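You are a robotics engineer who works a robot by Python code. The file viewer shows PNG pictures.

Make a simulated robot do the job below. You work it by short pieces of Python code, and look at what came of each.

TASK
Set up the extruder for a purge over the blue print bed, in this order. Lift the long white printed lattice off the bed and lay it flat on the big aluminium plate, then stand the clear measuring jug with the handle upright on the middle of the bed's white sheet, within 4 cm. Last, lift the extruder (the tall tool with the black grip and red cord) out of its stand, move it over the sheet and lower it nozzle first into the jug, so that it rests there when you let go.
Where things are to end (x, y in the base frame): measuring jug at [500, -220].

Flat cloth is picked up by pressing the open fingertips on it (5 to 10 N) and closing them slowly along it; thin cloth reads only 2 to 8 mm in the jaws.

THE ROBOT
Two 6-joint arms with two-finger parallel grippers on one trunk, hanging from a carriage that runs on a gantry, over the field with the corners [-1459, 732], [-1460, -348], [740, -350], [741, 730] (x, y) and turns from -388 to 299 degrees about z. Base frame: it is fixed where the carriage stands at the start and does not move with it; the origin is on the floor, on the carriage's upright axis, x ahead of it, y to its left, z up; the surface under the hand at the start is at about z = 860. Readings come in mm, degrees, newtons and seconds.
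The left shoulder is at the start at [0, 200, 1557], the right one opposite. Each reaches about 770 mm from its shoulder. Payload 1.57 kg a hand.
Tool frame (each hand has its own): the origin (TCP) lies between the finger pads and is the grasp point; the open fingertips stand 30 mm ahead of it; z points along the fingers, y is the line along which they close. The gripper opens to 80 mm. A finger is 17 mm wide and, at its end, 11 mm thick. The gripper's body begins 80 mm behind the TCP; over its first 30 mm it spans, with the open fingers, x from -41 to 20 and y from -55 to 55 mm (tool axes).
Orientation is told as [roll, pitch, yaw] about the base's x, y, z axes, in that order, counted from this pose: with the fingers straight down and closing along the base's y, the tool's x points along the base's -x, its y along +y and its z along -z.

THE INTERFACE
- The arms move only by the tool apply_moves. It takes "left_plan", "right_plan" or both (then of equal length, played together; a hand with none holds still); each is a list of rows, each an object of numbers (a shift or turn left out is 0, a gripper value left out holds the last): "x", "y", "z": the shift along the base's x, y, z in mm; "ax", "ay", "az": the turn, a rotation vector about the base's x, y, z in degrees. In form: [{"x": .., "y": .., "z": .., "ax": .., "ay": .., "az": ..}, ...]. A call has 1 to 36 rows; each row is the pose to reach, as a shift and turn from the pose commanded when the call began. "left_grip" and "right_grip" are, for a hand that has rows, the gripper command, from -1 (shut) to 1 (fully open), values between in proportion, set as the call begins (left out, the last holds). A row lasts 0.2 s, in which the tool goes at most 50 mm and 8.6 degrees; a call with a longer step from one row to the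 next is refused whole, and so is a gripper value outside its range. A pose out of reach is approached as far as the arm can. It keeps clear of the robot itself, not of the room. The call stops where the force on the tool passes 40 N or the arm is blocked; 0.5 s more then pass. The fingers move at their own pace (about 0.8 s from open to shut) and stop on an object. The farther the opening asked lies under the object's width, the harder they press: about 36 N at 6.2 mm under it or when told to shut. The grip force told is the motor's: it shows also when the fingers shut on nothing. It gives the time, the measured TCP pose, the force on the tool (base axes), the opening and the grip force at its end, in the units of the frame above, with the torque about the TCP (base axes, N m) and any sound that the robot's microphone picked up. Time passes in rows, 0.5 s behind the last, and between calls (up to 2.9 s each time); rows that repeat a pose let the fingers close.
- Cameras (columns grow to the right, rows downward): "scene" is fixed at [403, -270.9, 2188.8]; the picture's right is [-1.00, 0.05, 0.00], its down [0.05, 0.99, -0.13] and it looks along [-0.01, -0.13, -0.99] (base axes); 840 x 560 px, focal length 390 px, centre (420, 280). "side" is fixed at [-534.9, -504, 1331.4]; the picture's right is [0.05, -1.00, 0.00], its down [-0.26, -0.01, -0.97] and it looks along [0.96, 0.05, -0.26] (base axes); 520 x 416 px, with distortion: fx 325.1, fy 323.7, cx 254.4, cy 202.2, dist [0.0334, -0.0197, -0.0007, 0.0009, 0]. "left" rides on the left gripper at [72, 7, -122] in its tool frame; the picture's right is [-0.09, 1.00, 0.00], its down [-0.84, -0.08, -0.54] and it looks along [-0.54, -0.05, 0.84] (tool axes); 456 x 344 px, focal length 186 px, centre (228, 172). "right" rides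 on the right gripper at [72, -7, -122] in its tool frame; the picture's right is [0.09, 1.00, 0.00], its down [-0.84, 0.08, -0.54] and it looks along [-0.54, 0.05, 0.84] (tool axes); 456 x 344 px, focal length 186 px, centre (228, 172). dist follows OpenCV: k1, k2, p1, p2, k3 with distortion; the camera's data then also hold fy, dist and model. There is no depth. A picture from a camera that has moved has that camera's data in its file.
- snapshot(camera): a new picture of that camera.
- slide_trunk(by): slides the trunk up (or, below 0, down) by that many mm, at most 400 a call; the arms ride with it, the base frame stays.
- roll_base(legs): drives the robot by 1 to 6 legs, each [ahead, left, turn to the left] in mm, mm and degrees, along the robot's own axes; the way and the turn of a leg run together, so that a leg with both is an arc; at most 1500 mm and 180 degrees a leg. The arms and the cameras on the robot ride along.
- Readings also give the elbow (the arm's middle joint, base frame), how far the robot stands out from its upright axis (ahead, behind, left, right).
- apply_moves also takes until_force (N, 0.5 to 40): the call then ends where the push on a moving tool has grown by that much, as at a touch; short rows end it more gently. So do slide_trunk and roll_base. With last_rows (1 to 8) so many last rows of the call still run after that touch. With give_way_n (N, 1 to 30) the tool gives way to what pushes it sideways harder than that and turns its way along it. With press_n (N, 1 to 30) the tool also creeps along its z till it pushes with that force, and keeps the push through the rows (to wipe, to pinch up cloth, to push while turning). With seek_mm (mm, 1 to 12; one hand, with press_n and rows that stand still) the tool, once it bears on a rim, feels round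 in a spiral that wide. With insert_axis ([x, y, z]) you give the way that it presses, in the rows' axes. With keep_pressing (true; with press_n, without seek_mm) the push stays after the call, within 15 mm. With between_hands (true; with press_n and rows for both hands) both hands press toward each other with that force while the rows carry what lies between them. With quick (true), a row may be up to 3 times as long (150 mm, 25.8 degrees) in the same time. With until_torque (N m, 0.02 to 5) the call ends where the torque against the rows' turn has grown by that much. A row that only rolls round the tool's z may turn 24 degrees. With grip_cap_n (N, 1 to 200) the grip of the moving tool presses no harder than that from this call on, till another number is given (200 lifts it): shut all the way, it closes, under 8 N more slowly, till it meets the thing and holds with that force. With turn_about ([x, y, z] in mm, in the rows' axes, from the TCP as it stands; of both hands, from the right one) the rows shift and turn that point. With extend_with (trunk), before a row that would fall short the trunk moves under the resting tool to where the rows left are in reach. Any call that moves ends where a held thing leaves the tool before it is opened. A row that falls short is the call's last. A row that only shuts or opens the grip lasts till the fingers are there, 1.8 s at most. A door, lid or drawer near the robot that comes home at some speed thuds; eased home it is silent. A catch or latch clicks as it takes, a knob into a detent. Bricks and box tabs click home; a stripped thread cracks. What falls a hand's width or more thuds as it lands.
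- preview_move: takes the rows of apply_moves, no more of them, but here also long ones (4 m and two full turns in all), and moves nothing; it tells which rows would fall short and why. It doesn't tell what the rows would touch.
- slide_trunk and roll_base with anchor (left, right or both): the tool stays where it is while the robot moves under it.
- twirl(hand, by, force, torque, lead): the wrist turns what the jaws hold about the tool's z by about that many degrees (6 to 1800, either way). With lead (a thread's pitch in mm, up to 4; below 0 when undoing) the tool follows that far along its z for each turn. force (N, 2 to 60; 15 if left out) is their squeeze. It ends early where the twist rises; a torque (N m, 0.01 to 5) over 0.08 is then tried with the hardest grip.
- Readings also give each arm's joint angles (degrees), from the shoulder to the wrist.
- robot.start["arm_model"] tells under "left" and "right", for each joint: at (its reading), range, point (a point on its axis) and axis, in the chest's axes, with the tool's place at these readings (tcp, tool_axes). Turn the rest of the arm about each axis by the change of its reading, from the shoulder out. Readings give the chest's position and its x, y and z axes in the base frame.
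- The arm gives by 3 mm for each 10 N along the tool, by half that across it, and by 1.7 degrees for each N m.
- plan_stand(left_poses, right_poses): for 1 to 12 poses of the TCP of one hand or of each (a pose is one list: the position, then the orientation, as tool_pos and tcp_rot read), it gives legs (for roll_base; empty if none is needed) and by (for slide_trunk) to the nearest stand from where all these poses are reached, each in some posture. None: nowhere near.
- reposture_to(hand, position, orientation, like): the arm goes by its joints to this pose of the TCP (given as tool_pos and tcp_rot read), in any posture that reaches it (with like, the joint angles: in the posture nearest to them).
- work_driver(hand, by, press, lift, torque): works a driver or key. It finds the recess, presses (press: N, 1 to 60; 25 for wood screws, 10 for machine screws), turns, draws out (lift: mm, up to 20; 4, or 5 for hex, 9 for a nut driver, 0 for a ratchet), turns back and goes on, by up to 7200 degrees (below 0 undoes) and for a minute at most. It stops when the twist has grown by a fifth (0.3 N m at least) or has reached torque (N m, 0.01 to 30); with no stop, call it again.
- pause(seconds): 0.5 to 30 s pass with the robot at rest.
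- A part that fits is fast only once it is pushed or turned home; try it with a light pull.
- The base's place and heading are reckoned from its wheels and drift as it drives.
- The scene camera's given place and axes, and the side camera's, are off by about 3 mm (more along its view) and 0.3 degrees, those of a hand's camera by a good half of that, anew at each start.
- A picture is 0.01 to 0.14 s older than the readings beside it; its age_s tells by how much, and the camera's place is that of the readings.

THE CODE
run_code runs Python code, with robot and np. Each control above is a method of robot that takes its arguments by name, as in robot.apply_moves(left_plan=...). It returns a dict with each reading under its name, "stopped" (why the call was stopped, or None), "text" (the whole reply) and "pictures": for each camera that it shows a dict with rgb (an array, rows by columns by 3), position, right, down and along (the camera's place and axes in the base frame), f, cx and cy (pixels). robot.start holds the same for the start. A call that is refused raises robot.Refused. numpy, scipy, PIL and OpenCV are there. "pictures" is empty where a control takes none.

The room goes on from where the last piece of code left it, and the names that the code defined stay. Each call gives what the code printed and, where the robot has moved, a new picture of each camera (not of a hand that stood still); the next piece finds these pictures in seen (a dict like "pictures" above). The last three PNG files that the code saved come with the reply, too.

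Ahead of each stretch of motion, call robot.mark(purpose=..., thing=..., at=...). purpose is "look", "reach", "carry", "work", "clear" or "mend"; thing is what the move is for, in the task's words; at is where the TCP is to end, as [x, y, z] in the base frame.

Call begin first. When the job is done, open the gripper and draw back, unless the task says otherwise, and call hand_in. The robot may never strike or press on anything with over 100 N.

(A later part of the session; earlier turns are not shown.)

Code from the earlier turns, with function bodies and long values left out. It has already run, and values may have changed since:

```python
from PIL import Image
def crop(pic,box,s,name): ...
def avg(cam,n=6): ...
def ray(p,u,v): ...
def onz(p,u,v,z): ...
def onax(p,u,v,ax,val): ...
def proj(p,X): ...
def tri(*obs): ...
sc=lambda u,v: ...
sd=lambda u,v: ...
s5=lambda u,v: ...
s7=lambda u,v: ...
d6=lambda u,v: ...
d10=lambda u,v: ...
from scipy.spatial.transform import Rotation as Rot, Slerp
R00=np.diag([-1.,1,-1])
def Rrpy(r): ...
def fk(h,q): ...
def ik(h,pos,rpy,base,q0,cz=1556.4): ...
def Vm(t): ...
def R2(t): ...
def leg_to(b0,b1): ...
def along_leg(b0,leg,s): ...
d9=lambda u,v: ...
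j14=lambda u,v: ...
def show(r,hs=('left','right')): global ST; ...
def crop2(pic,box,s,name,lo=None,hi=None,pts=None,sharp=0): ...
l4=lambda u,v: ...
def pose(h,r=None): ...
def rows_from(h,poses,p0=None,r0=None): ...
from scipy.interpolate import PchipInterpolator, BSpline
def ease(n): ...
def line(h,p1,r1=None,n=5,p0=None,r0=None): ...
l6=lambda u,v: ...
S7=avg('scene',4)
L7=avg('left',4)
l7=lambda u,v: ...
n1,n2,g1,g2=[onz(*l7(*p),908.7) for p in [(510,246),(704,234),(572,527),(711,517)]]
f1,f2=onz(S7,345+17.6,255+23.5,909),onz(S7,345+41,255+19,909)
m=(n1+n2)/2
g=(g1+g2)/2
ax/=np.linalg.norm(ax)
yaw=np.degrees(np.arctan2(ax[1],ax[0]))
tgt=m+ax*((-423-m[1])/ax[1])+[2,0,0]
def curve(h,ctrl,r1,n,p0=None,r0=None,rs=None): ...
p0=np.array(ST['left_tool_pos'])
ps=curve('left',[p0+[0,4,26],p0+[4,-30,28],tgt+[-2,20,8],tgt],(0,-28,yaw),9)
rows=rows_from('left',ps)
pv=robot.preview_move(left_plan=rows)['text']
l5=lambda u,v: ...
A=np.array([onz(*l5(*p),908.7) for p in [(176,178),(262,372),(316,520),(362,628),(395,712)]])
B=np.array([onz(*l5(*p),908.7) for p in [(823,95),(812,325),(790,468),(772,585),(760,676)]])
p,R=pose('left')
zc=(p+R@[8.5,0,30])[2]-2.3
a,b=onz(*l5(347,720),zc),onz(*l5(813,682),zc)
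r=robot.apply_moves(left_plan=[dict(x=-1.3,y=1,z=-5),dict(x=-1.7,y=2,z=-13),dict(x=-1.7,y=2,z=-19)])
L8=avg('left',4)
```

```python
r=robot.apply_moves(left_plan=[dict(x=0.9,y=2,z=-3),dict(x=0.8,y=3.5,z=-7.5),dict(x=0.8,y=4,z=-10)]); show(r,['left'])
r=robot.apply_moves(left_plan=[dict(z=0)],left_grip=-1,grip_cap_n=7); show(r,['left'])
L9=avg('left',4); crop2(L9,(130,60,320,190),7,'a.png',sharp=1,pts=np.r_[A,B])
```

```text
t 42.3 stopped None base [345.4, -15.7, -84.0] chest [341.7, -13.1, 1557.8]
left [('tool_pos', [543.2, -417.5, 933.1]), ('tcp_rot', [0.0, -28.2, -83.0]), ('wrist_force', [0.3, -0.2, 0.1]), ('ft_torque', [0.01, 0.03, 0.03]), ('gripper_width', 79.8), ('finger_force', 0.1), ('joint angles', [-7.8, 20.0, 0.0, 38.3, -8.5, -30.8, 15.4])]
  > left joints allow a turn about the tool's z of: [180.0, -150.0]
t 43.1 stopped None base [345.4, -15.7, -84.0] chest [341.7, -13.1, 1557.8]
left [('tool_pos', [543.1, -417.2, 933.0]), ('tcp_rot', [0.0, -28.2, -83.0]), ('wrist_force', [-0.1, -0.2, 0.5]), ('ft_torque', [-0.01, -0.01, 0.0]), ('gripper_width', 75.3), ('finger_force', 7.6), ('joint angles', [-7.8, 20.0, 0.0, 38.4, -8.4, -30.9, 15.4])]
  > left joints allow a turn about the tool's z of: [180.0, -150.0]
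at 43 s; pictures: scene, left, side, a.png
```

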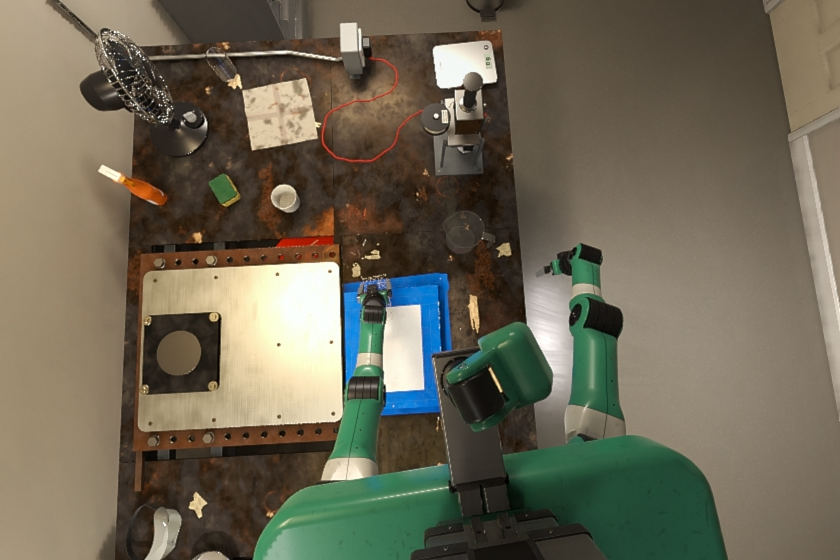

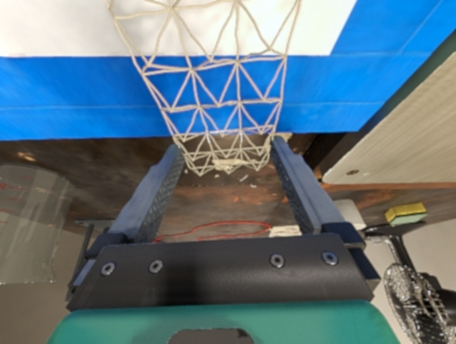

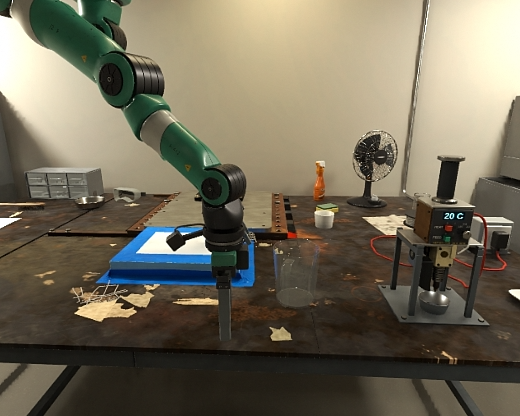

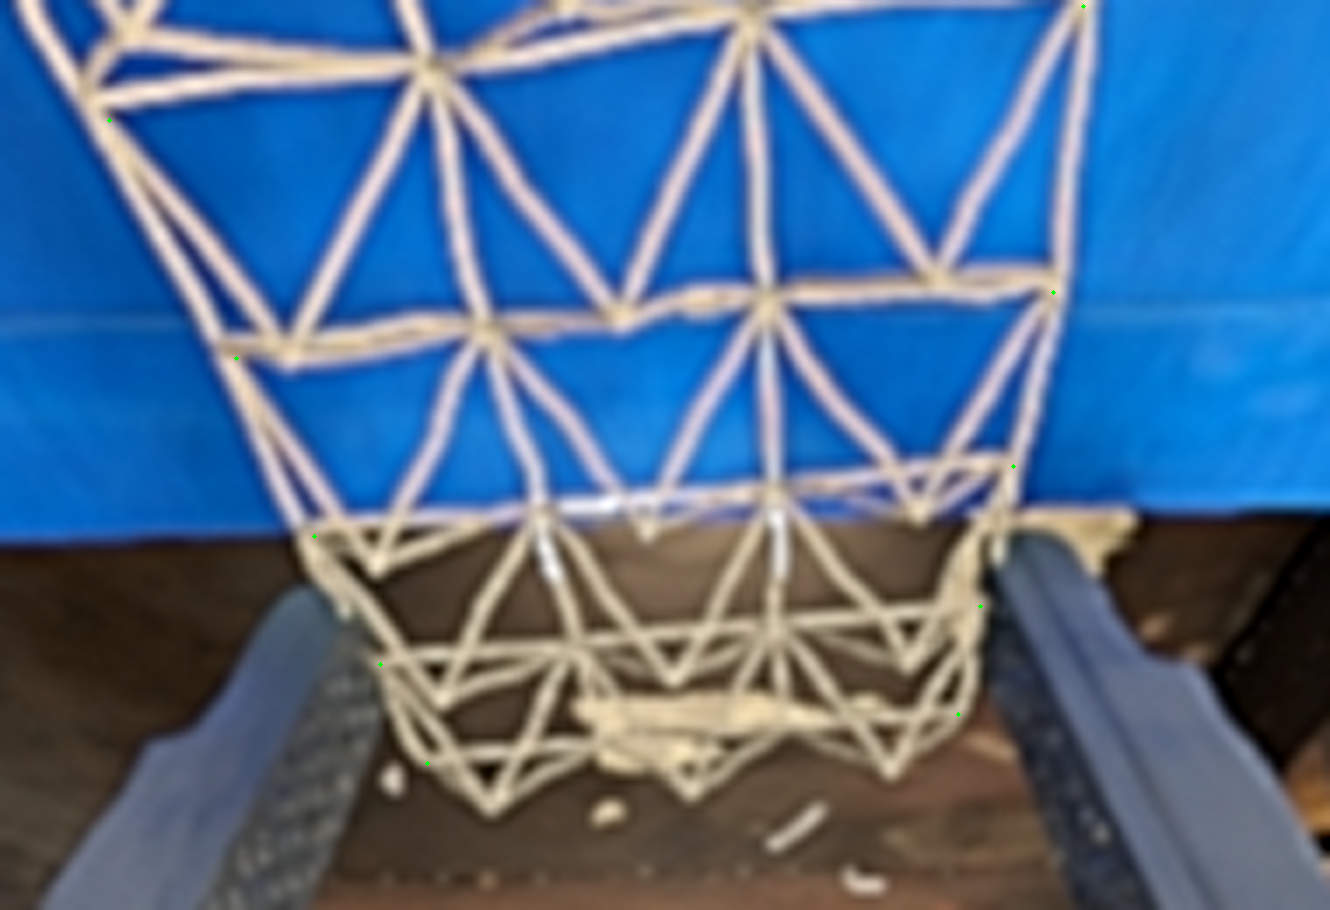

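```python
robot.mark(purpose='carry',thing='long white printed lattice',at=[795,-320,940])
r=robot.apply_moves(left_plan=[dict(z=z,x=x) for z,x in ((4,0),(13,0),(26,2),(38,6),(44,10))]); show(r,['left'])
L10=avg('left',3); D10=avg('side',3)
crop2(D10,(190,200,280,260),12,'c.png')
```

```text
t 44.6 stopped None base [345.4, -15.7, -84.0] chest [341.7, -13.1, 1557.8]
left [('tool_pos', [550.6, -416.5, 979.2]), ('tcp_rot', [0.0, -28.2, -83.0]), ('wrist_force', [-0.1, 1.6, 0.0]), ('ft_torque', [0.0, 0.02, -0.02]), ('gripper_width', 75.3), ('finger_force', 8.0), ('joint angles', [-6.2, 12.5, 0.0, 62.9, -4.8, -47.6, 9.9])]
  > left joints allow a turn about the tool's z of: [180.0, -160.0]
at 45 s; pictures: scene, left, side, c.png
```

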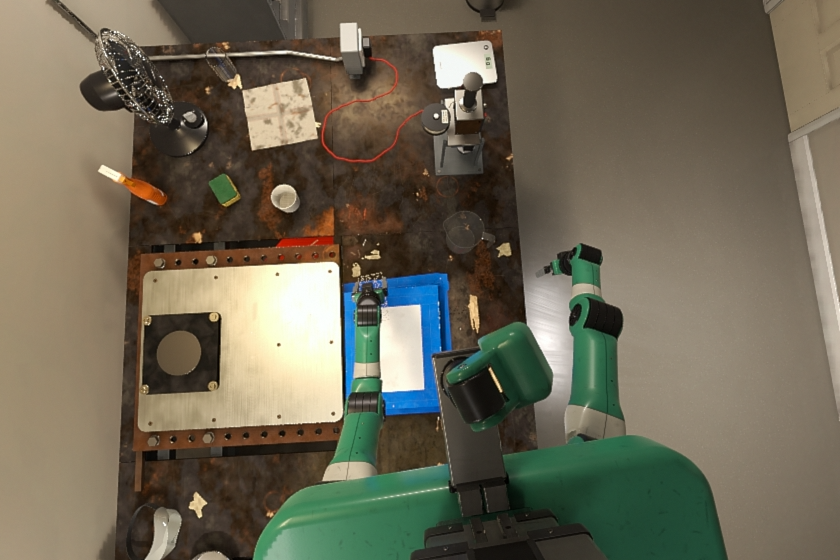

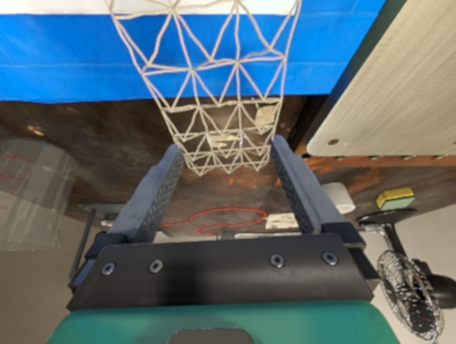

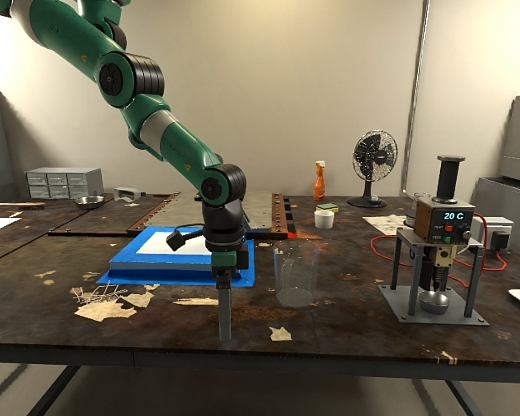

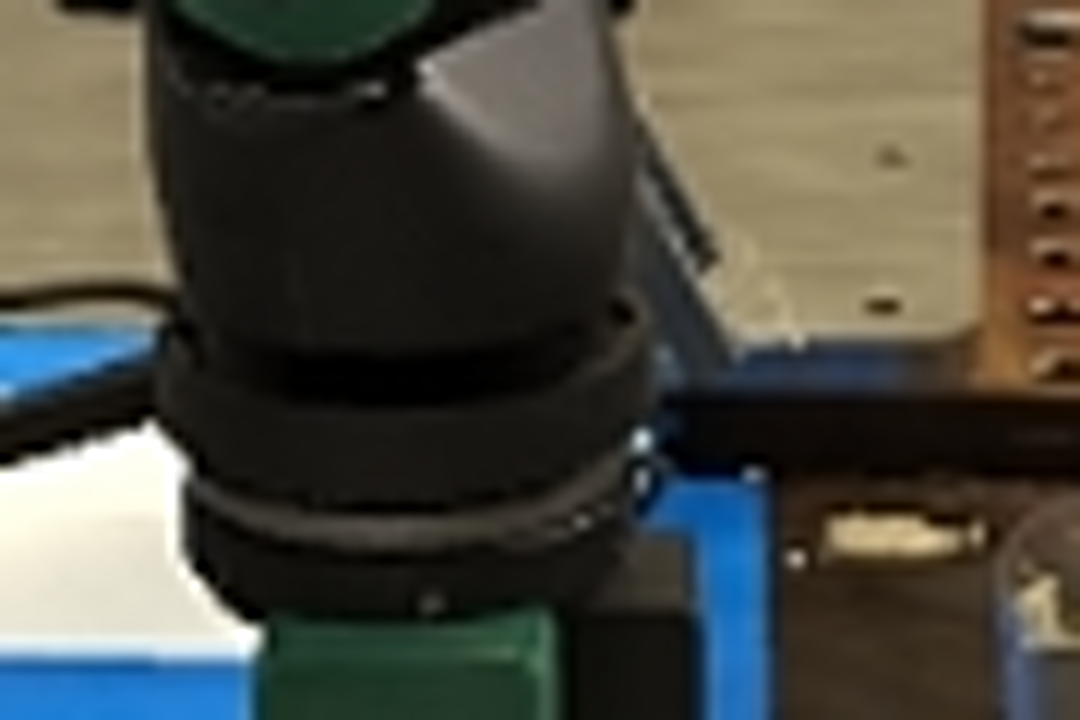

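```python
ps=curve('left',[(670,-395,990),(785,-326,980),(790,-322,950)],(0,-32,-73),11)
rows=rows_from('left',ps)
pv=robot.preview_move(left_plan=rows+rows_from('left',[((790,-322,934),(0,-32,-73))]))['text']; print(pv)
if 'every row' in pv:
    r=robot.apply_moves(left_plan=rows); show(r,['left'])
    if not r['stopped']:
        r=robot.apply_moves(left_plan=[dict(z=-z) for z in (4,7,9,11,12.5,14,15.5)],until_force=3); show(r,['left'])
    L10=avg('left',3); crop2(L10,(90,0,340,200),5,'a.png',sharp=1)
```

```text
every row is in reach
t 47.4 stopped None base [345.4, -15.7, -84.0] chest [341.7, -13.1, 1557.8]
left [('tool_pos', [792.6, -321.3, 948.7]), ('tcp_rot', [0.0, -31.9, -72.8]), ('wrist_force', [0.8, -0.1, -0.1]), ('ft_torque', [-0.01, 0.0, 0.0]), ('gripper_width', 75.3), ('finger_force', 8.0), ('joint angles', [39.8, 14.4, 0.0, 49.9, 23.9, -38.2, -43.7])]
  > left joints allow a turn about the tool's z of: [130.0, -210.0]
t 49.3 stopped stopped in row 7 (left hand): the force on the tool changed by as much as was asked; the commanded pose now lies on the row's line, as far along as the tool got base [345.4, -15.7, -84.0] chest [341.8, -13.1, 1557.7]
left [('tool_pos', [791.3, -323.0, 938.7]), ('tcp_rot', [0.0, -31.7, -72.9]), ('wrist_force', [0.9, 0.4, 1.0]), ('ft_torque', [-0.03, -0.07, 0.0]), ('gripper_width', 75.3), ('finger_force', 7.7), ('joint angles', [39.5, 16.4, 0.0, 43.5, 26.1, -34.1, -46.3])]
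  > left joints allow a turn about the tool's z of: [120.0, -220.0]
  > stopped in row 7 (left hand): the force on the tool changed by as much as was asked; the commanded pose now lies on the row's line, as far along as the tool got
at 49 s; pictures: scene, left, side, a.png
```

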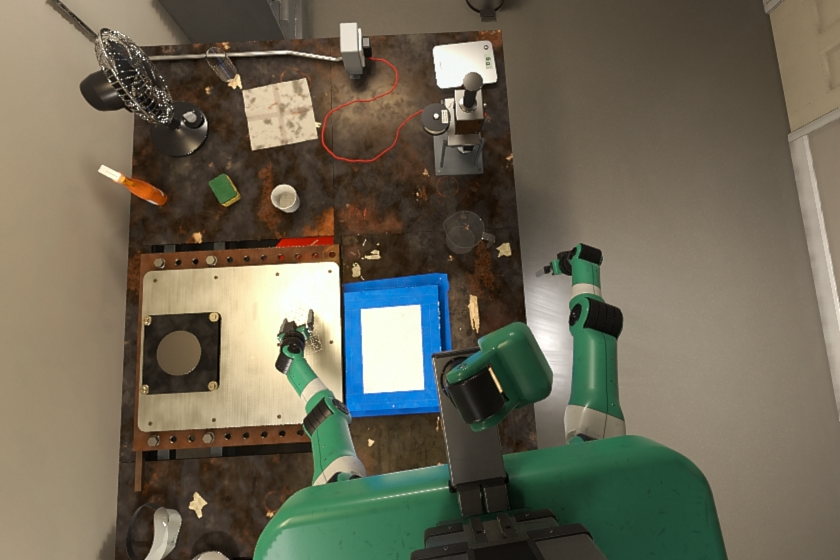

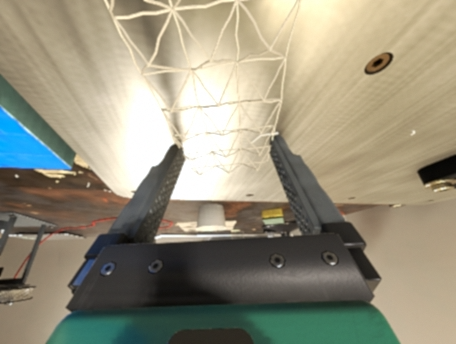

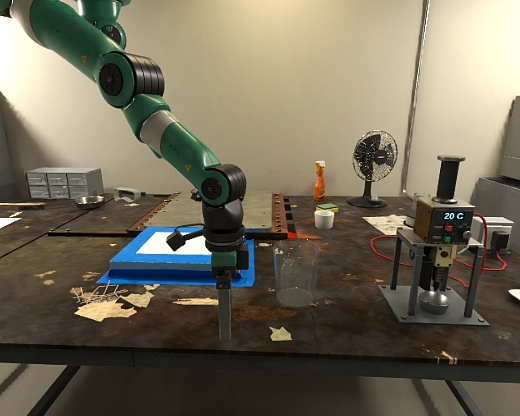

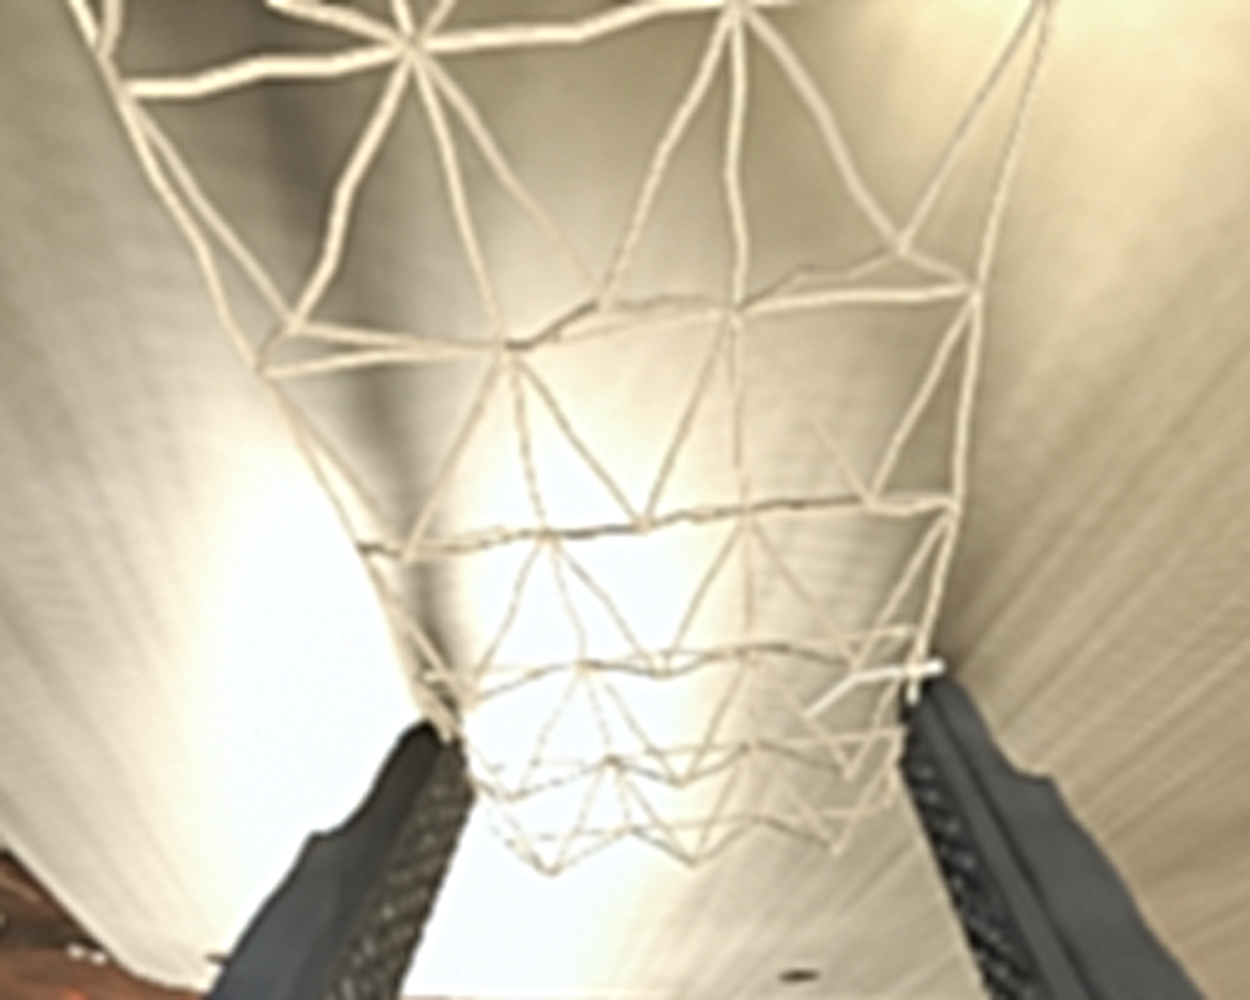

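```python
robot.mark(purpose='clear',thing='long white printed lattice',at=[672,-262,1090])
r=robot.apply_moves(left_plan=[dict(z=0)],left_grip=1); show(r,['left'])
L10=avg('left',3); crop2(L10,(90,0,340,200),5,'a.png',sharp=1)
Bc=np.array([341.8,-13.1,-84.0]); B2=np.array([-2,-202,-20.])
def conv(p,rpy,Bf,Bt):
    q=Bt[:2]+R2(Bt[2]-Bf[2])@(np.array(p[:2])-Bf[:2]); return np.r_[q,p[2]],(rpy[0],rpy[1],rpy[2]+Bt[2]-Bf[2])
pl,rl=conv((366,-14,1090),(0,-55,-20),B2,Bc); pr,rr=conv((102,-525,1022),(0,-47,-18.5),B2,Bc); print(pl,rl,pr,rr)
p0=np.array(ST['left_tool_pos'])
psl=curve('left',[p0+[0,0,95],pl],rl,12,rs=lambda s:(s-.2)/.8)
psr=curve('right',[pr],rr,12)
rowsl=rows_from('left',psl); rowsr=rows_from('right',psr)
print([p for p,_ in psl[:5]])
print(robot.preview_move(left_plan=rowsl,right_plan=rowsr)['text'])
leg=leg_to(Bc,B2); print(leg)
for s in np.linspace(0,1,6):
    b=along_leg(Bc,leg,s); print(b,conv(pl,rl,Bc,b)[0],conv(pr,rr,Bc,b)[0])
```

```text
t 49.8 stopped None base [345.4, -15.7, -84.0] chest [341.7, -13.0, 1557.8]
left [('tool_pos', [790.5, -322.9, 938.1]), ('tcp_rot', [0.0, -31.7, -72.9]), ('wrist_force', [-0.6, 0.1, 0.1]), ('ft_torque', [0.02, 0.03, 0.01]), ('gripper_width', 80.1), ('finger_force', 0.0), ('joint angles', [39.3, 16.6, 0.0, 43.2, 26.0, -34.0, -46.2])]
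  > left joints allow a turn about the tool's z of: [120.0, -220.0]
[ 672.1 -261.4 1090. ] (0, -55, np.float64(-84.0)) [  97.1 -248.2 1022. ] (0, -47, np.float64(-82.5))
[array([ 790.4, -322.9,  942.3]), array([ 789.6, -322.5,  954. ]), array([ 786.6, -320.9,  971.3]), array([ 779.7, -317.3,  992. ]), array([ 768.2, -311.3, 1013.4])]
right hand would fall short: row 1, 2, 3, 4, 5, 6, 7, 8, 9, 10, 11, 12 (row 1: joint 3, 5 at its end (1 is at the shoulder); short by 3.0 mm and 1.0 degrees; another posture of the arm reaches the last pose; with extend_with the robot looks for a place from which the rows are in reach)
[ -66.2 -408.1   64. ]
[341.8 -13.1 -84. ] [ 672.1 -261.4 1090. ] [  97.1 -248.2 1022. ]
[259.4 -17.7 -71.2] [ 636.5 -186.7 1090. ] [  72.9 -301.1 1022. ]
[180.1 -40.4 -58.4] [ 585.3 -121.7 1090. ] [  61.  -358.1 1022. ]
[107.8 -80.1 -45.6] [ 520.9  -69.6 1090. ] [  62.  -416.4 1022. ]
[  46.1 -134.9  -32.8] [ 446.6  -33.1 1090. ] [  75.9 -472.9 1022. ]
[  -2. -202.  -20.] [ 366.  -14. 1090.] [ 102. -525. 1022.]
at 50 s; pictures: scene, left, side, a.png
```

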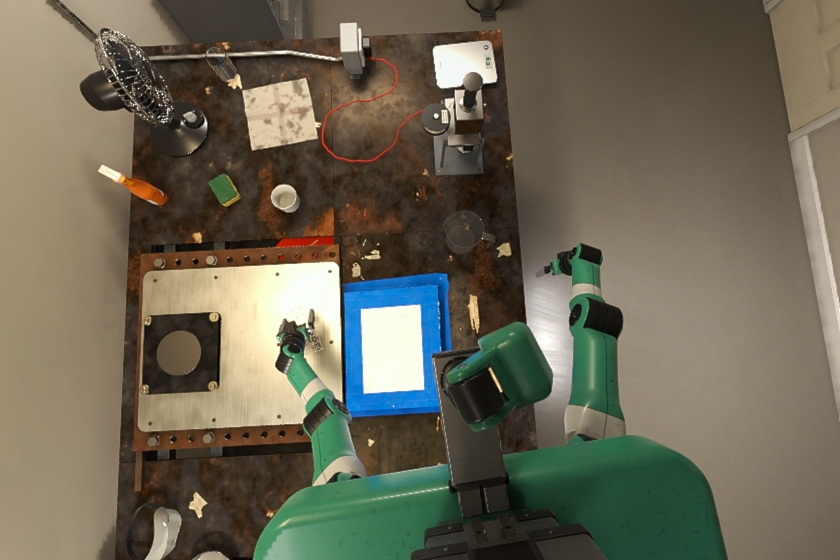

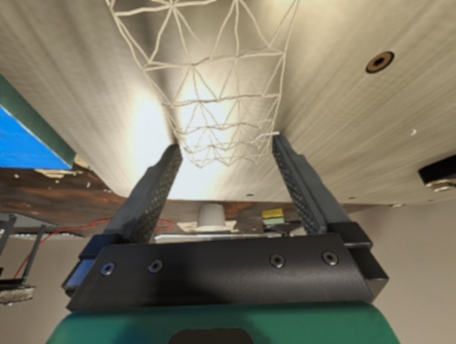

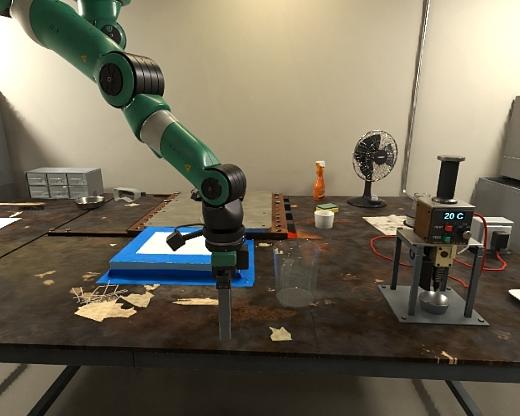

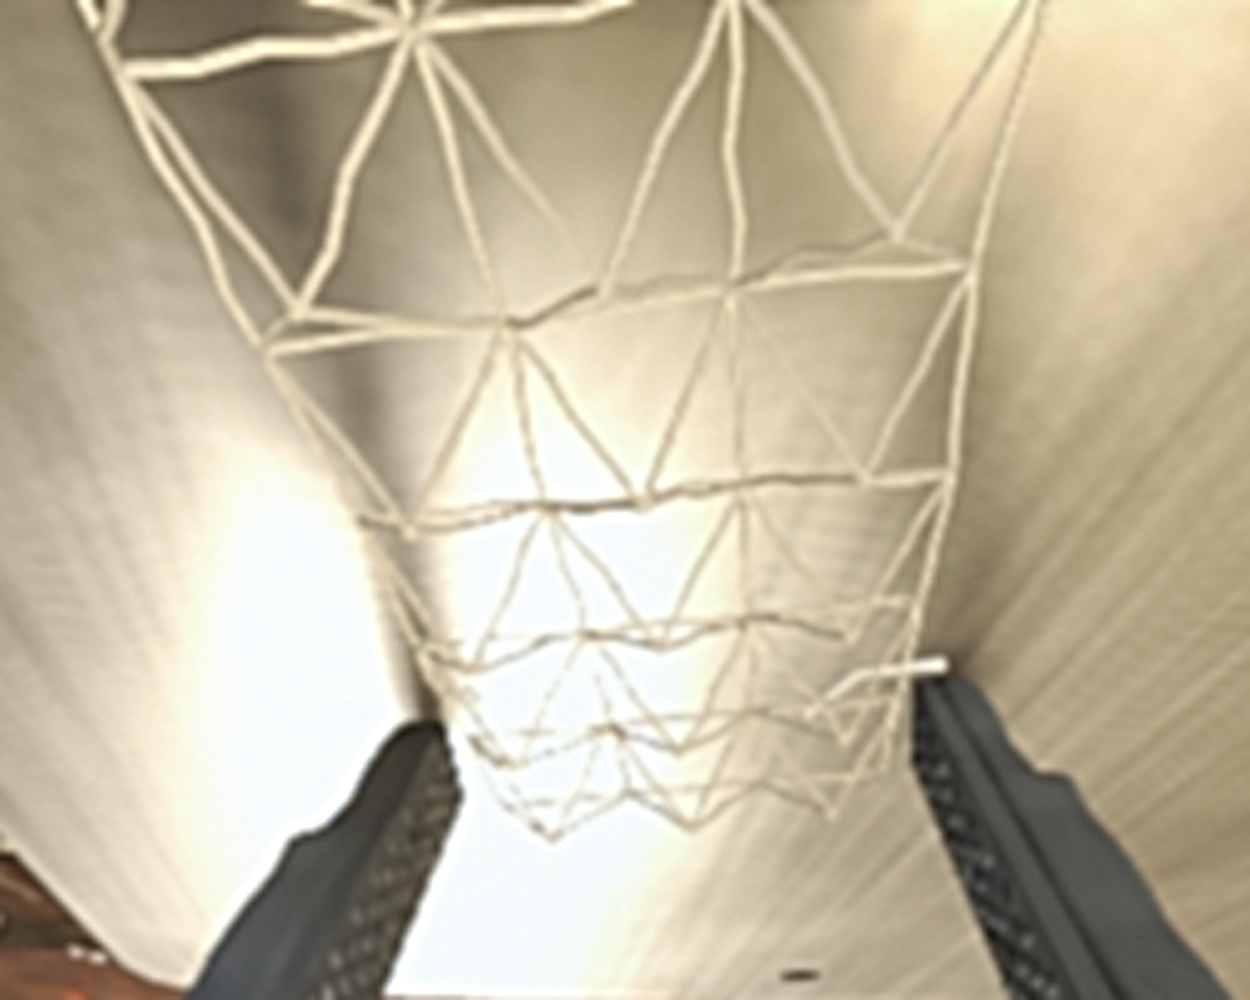

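```python
q0=np.array(ST['right_joint angles']); q1,e=ik('right',pr,rr,Bc,[20,10,0,70,0,-30,0],1557.8); print(q0,q1,e)
def fkw(h,q,b,cz):
    p,R,_=fk(h,q); Rb=Rrpy([0,0,b[2]]).as_matrix()
    return Rb@p+[b[0],b[1],cz],Rot.from_matrix(Rb@R@R00)
print(fkw('right',q0,Bc,1557.8)[0],ST['right_tool_pos'])
psr=[fkw('right',q0+(q1-q0)*s,Bc,1557.8) for s in ease(12)]
rowsr=rows_from('right',psr); print([p for p,_ in psr])
print(robot.preview_move(left_plan=rowsl,right_plan=rowsr)['text'])
```

```text
[ 28.3  49.8   0.    5.3   0.  -55.  -28.3] [ 57.9 -31.3   0.  102.8  49.8 -55.  -83.1] 1.4
[ -18.6 -429.1 1000.9] [-19.9, -429.1, 1000.6]
[array([ -18.7, -426.2,  994.9]), array([ -18.4, -417.7,  979.5]), array([ -16.2, -403.4,  959.2]), array([ -10.7, -383.7,  939.5]), array([  -0.7, -359.7,  925.6]), array([  14.1, -333.7,  921.5]), array([  32.3, -308.6,  928.8]), array([  51.8, -286.8,  946.3]), array([  70.1, -269.7,  970.4]), array([  84.8, -257.9,  995.2]), array([  94.3, -251.1, 1014.3]), array([  97.7, -248.8, 1021.8])]
right hand would fall short: row 5, 6, 7, 8, 9, 10, 11, 12 (row 5: joint 3 at its end (1 is at the shoulder); short by 32.0 mm and 6.0 degrees; another posture of the arm reaches the last pose; with extend_with the robot looks for a place from which the rows are in reach)
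at 50 s; pictures: scene, side
```

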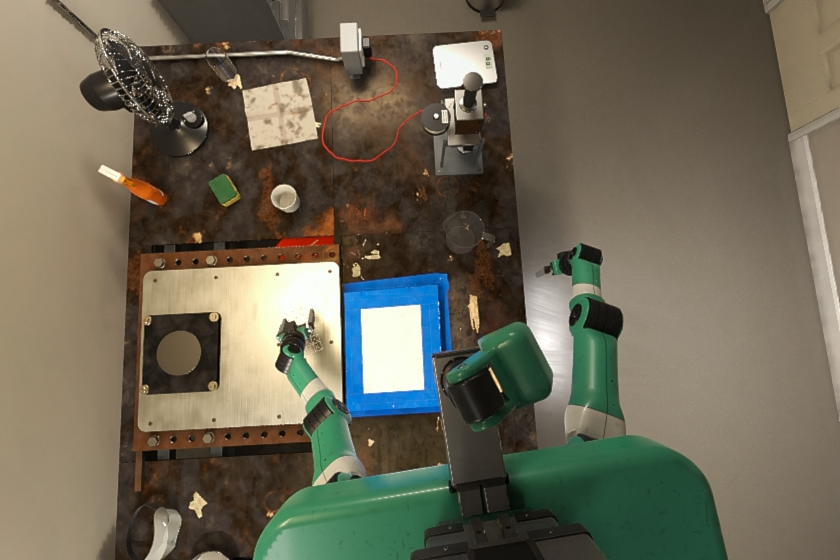

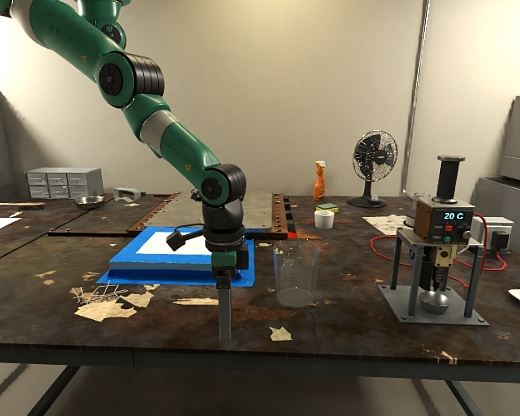

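```python
B2=np.array([-17,-212,-20.])
for pos,rpy in [((110,-528,1040),(0,-55,-18.5)),((110,-528,1040),(0,-55,-25)),((158,-544,968),(0,-47,-18.5)),((160,-544,1030),(0,-47,-18.5)),((260,-420,1060),(0,-47,-3)),((410,-235,1050),(0,-47,9)),((410,-235,1016),(0,-47,9))]:
    print(pos,rpy,*ik('right',pos,rpy,B2,[20,10,0,70,0,-30,0]))
pv=robot.preview_move(left_plan=rowsl)['text']; print(pv)
if 'every row' in pv:
    r=robot.apply_moves(left_plan=rowsl); show(r,['left'])
pr,rr=conv((110,-528,1040),(0,-55,-25),B2,Bc); q1,e=ik('right',pr,rr,Bc,[20,10,0,70,0,-30,0],1557.8); print(pr,rr,q1,e)
if e<0.5:
    robot.mark(purpose='reach',thing='clear measuring jug',at=[158,-544,968])
    try:
        r=robot.reposture_to(hand='right',position=[float(v) for v in pr],orientation=[float(v) for v in rr],like=[float(v) for v in q1]); show(r,['right'])
    except robot.Refused as ex: print('refused',ex)
```

```text
(110, -528, 1040) (0, -55, -18.5) [ 53.7 -32.7   0.  102.   61.1 -50.2 -88.7] 0.0
(110, -528, 1040) (0, -55, -25) [ 40.9 -35.1   0.  102.8  59.9 -33.7 -77.7] 0.0
(158, -544, 968) (0, -47, -18.5) [ 26.6 -18.9   0.   81.6  48.  -27.6 -64.6] 0.0
(160, -544, 1030) (0, -47, -18.5) [ 26.  -24.3   0.  101.9  32.6 -38.7 -46.1] 0.0
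(260, -420, 1060) (0, -47, -3) [-16.2 -16.2   0.  103.9   0.8 -40.7  -1.2] 0.0
(410, -235, 1050) (0, -47, 9) [-42.6  20.5   0.   57.7 -18.3 -33.3  24.8] 0.0
(410, -235, 1016) (0, -47, 9) [-42.6  25.5   0.   40.  -27.9 -21.6  35.6] 0.0
every row is in reach
t 52.7 stopped None base [345.4, -15.7, -84.0] chest [341.7, -13.1, 1557.8]
left [('tool_pos', [671.6, -262.6, 1089.3]), ('tcp_rot', [0.0, -55.1, -83.9]), ('wrist_force', [-0.1, 1.2, -0.6]), ('ft_torque', [-0.02, -0.01, -0.02]), ('gripper_width', 80.1), ('finger_force', 0.1), ('joint angles', [47.5, -23.9, 0.0, 110.1, 48.3, -53.5, -65.4])]
  > left joints allow a turn about the tool's z of: [100.0, -230.0]
[ 113.5 -265.8 1040. ] (0, -55, np.float64(-89.0)) [ 40.9 -35.    0.  102.3  60.3 -33.5 -78.1] 0.0
t 55.8 stopped None base [345.4, -15.7, -84.0] chest [341.7, -13.1, 1557.9]
right [('tool_pos', [112.7, -264.5, 1039.5]), ('tcp_rot', [0.3, -54.9, -89.2]), ('wrist_force', [0.1, 1.1, -0.6]), ('ft_torque', [-0.02, 0.02, -0.03]), ('gripper_width', 80.2), ('finger_force', 0.1), ('joint angles', [40.9, -35.0, 0.0, 102.5, 60.2, -33.9, -78.1])]
at 56 s; pictures: scene, right, left, side
```

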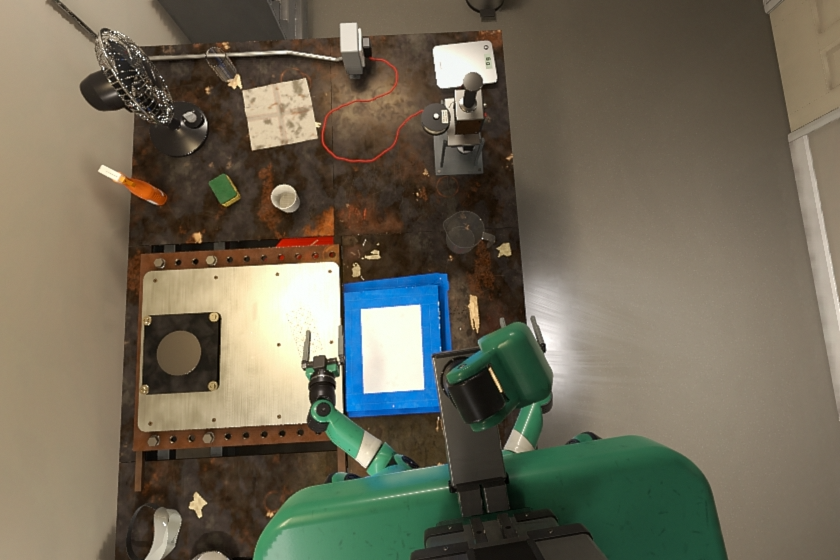

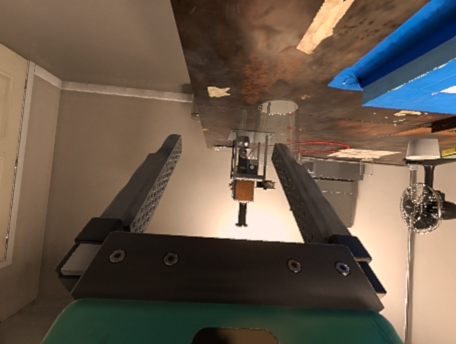

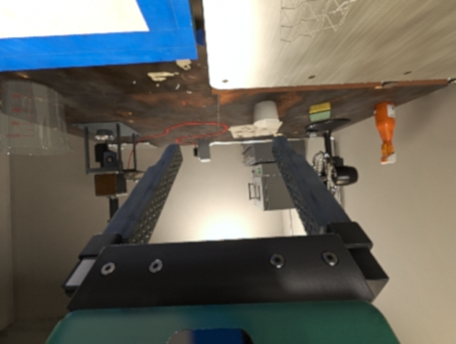

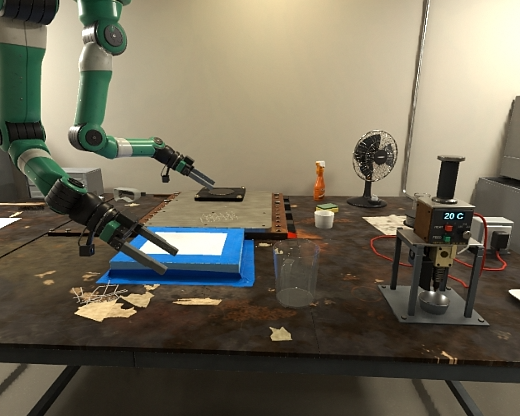

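```python
R11=avg('right');L11=avg('left')
leg=leg_to(Bc,B2); print(leg)
r=robot.roll_base(legs=[[float(x) for x in leg]]); show(r)
R12=avg('right');L12=avg('left');S12=avg('scene');D12=avg('side')
def flip(name): Image.open(name).rotate(180).save(name)
crop2(R11,(205,90,315,235),8,'a.png',lo=0,hi=160); flip('a.png')
crop2(R12,(90,0,370,250),4,'b.png',lo=0,hi=200)
crop2(L11,(70,110,160,225),10,'c.png',lo=0,hi=140,sharp=1); flip('c.png')
```

```text
[ -67.6 -427.1   64. ]
t 59.1 stopped None base [-30.6, -208.6, -21.5] chest [-25.5, -208.7, 1556.2]
left [('tool_pos', [347.6, -28.9, 1088.4]), ('tcp_rot', [-0.1, -55.1, -21.3]), ('wrist_force', [-0.8, -0.1, 0.2]), ('ft_torque', [0.01, -0.02, 0.02]), ('gripper_width', 80.1), ('finger_force', 0.1), ('joint angles', [47.5, -23.8, 0.0, 110.0, 48.5, -53.6, -65.5])]
right [('tool_pos', [92.9, -527.7, 1039.7]), ('tcp_rot', [0.3, -55.0, -26.6]), ('wrist_force', [-0.2, -0.5, -0.3]), ('ft_torque', [0.01, 0.01, 0.04]), ('gripper_width', 80.2), ('finger_force', 0.2), ('joint angles', [40.9, -35.0, 0.0, 102.5, 60.2, -34.0, -78.1])]
  > cut short: leg 1
at 59 s; pictures: scene, right, left, side, a.png, b.png, c.png
```

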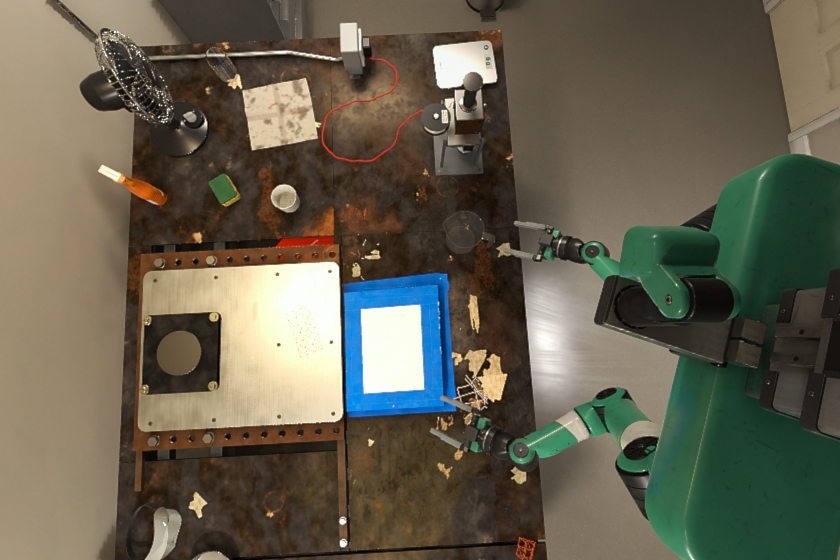

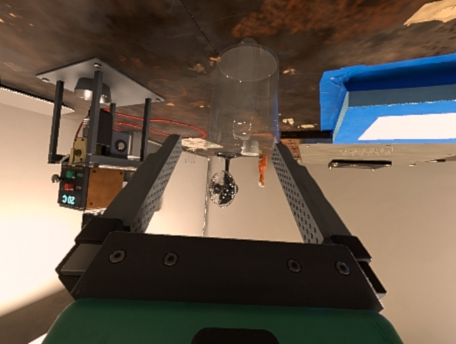

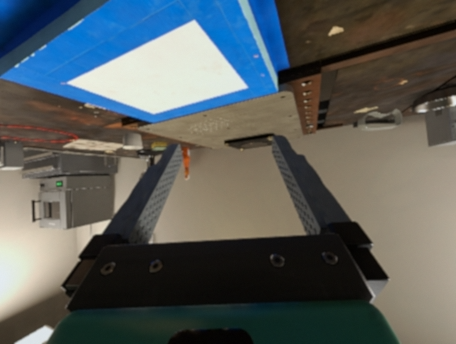

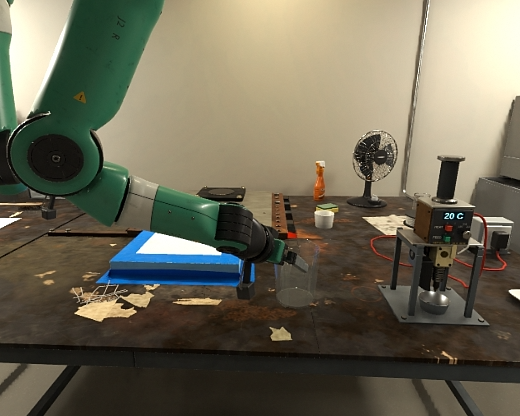

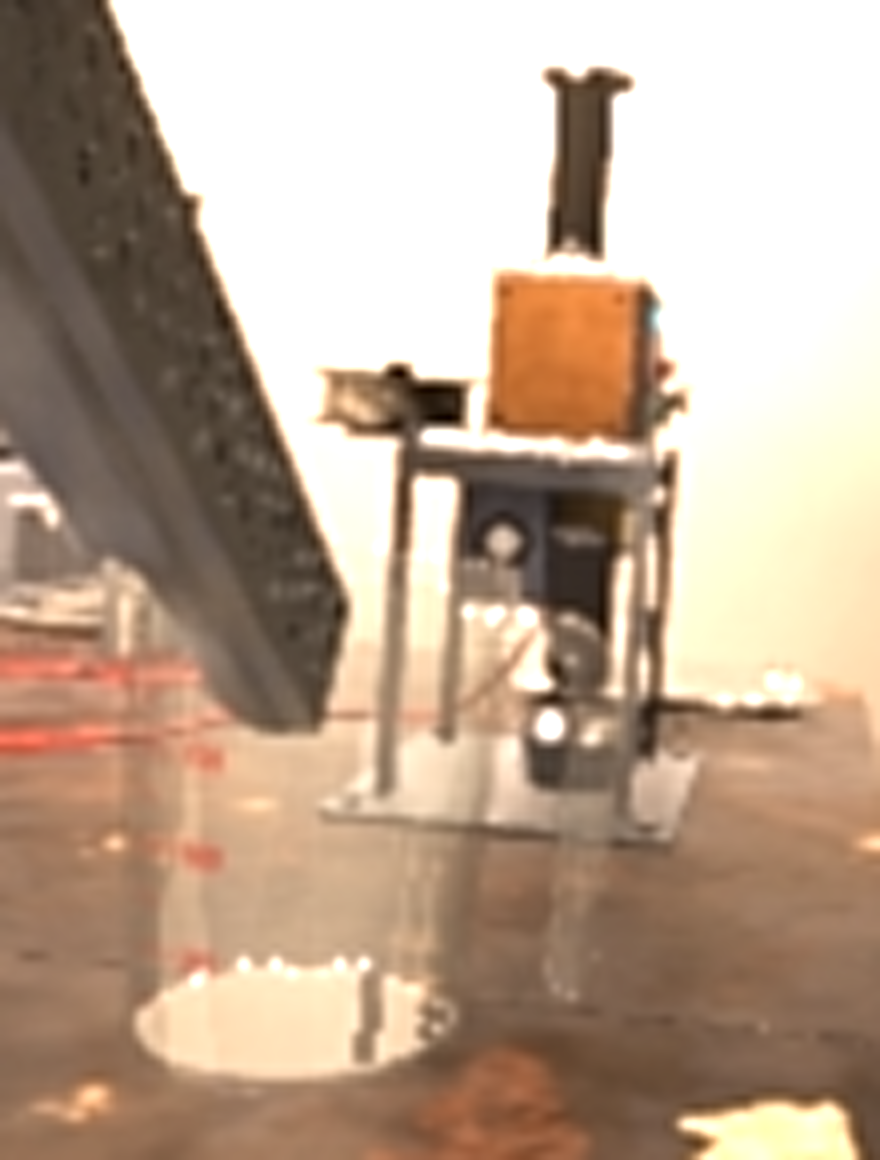

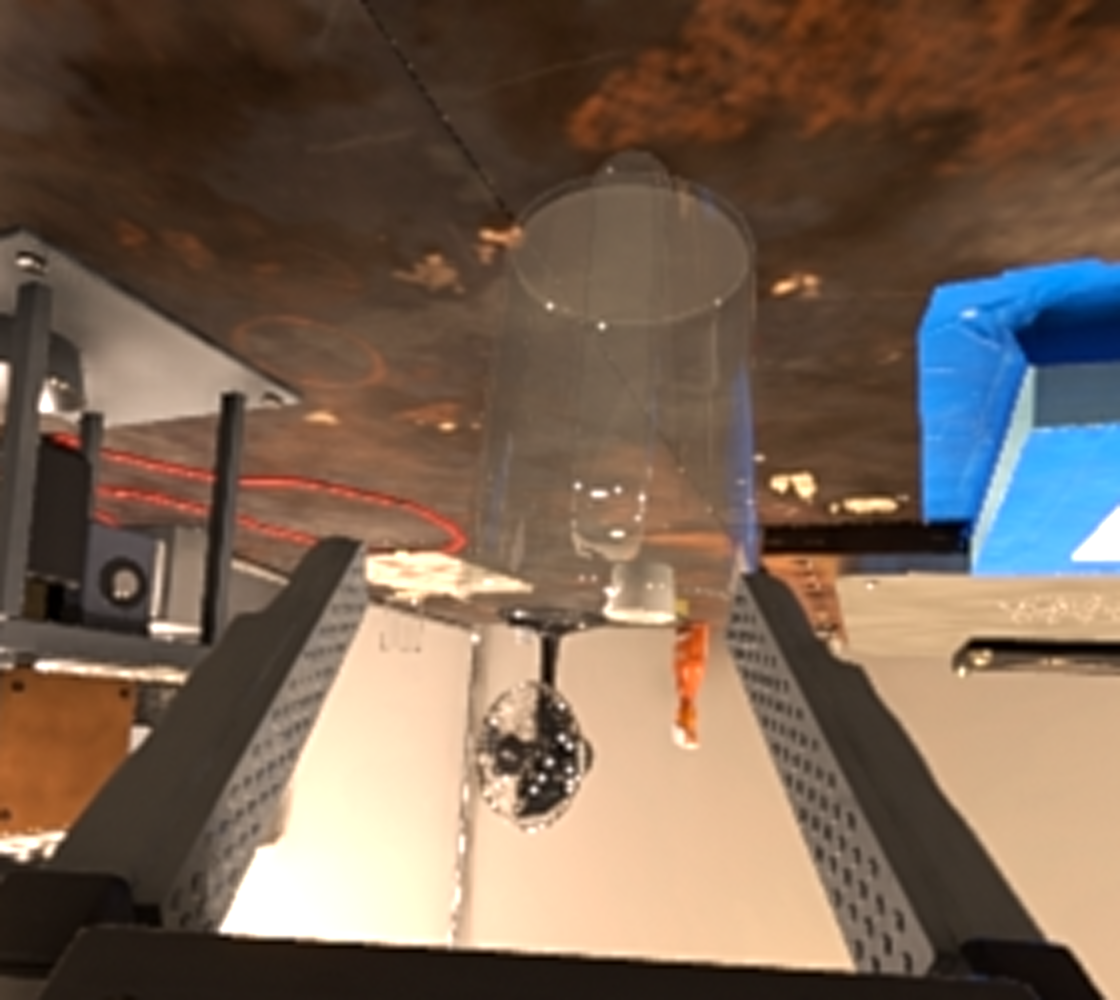

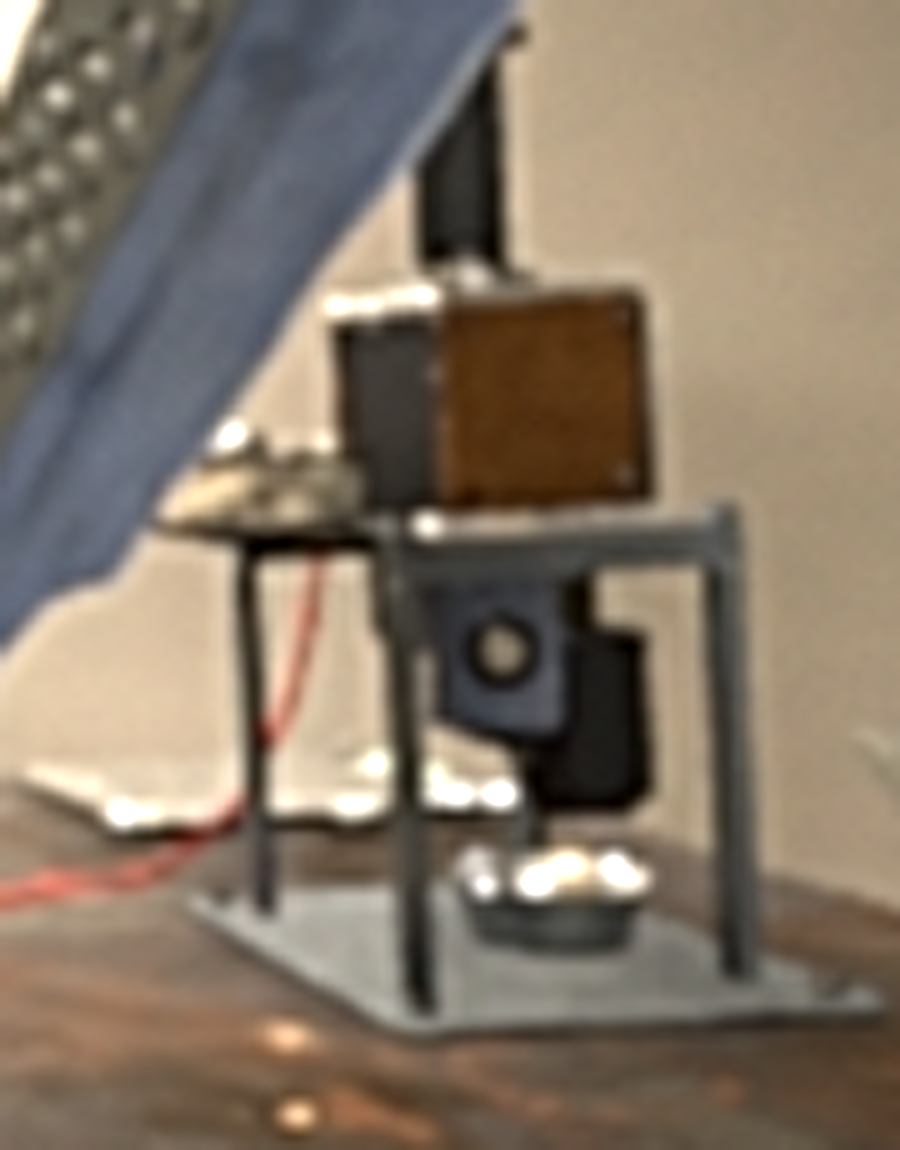

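```python
r11=lambda u,v:(R11,315-u/8,235-v/8)
r12=lambda u,v:(R12,90+u/4,v/4)
l11=lambda u,v:(L11,160-u/10,225-v/10)
print('handle tip',tri(r12(634,151),r11(568,1003)),tri(r12(634,151),j14(748,660)))
print('bottom',tri(r12(634,254),r11(297,1020)),tri(r12(634,254),j14(358,562)),onz(*r12(634,254),863))
print('handle corner',tri(r12(578,487),j14(843,505)),tri(r12(643,497),j14(832,580)))
print('handle mid',onax(*r12(583,350),0,152),onax(*r12(657,350),0,159))
print('sheet corner',onz(*r12(1072,561),909),'stand FL',onz(*r12(20,228),862),'BL',onz(*r12(301,402),862))
print('cap',tri(r11(590,75),s7(581,358),d6(548,100)))
crop2(R12,(30,50,170,225),7,'a.png',lo=0,hi=150); flip('a.png')
crop2(R11,(222,120,278,185),16,'b.png',lo=0,hi=130); flip('b.png')
crop2(S12,(435,200,565,270),8,'c.png',lo=0,hi=170)
```

```text
handle tip (array([ 159.1, -543.4,  887.7]), [0.1, 0.1]) (array([ 155.6, -539.7,  890.3]), [2.4, 2.4])
bottom (array([ 246.5, -572.2,  860.9]), [1.8, 1.8]) (array([ 245.4, -572.7,  859.6]), [0.8, 0.8]) [ 240.2 -570.   863. ]
handle corner (array([ 150.9, -550.7,  987.9]), [0.9, 0.9]) (array([ 155.1, -533.2,  990.3]), [0.9, 0.9])
handle mid [ 152.  -551.7  948.3] [ 159.  -532.4  947.5]
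sheet corner [ 609.7 -344.3  909. ] stand FL [ 150.5 -812.6  862. ] BL [ 325.  -818.1  862. ]
cap (array([ 230. , -910.6, 1239.4]), [0.3, 0.8, 0.6])
at 59 s; pictures: a.png, b.png, c.png
```

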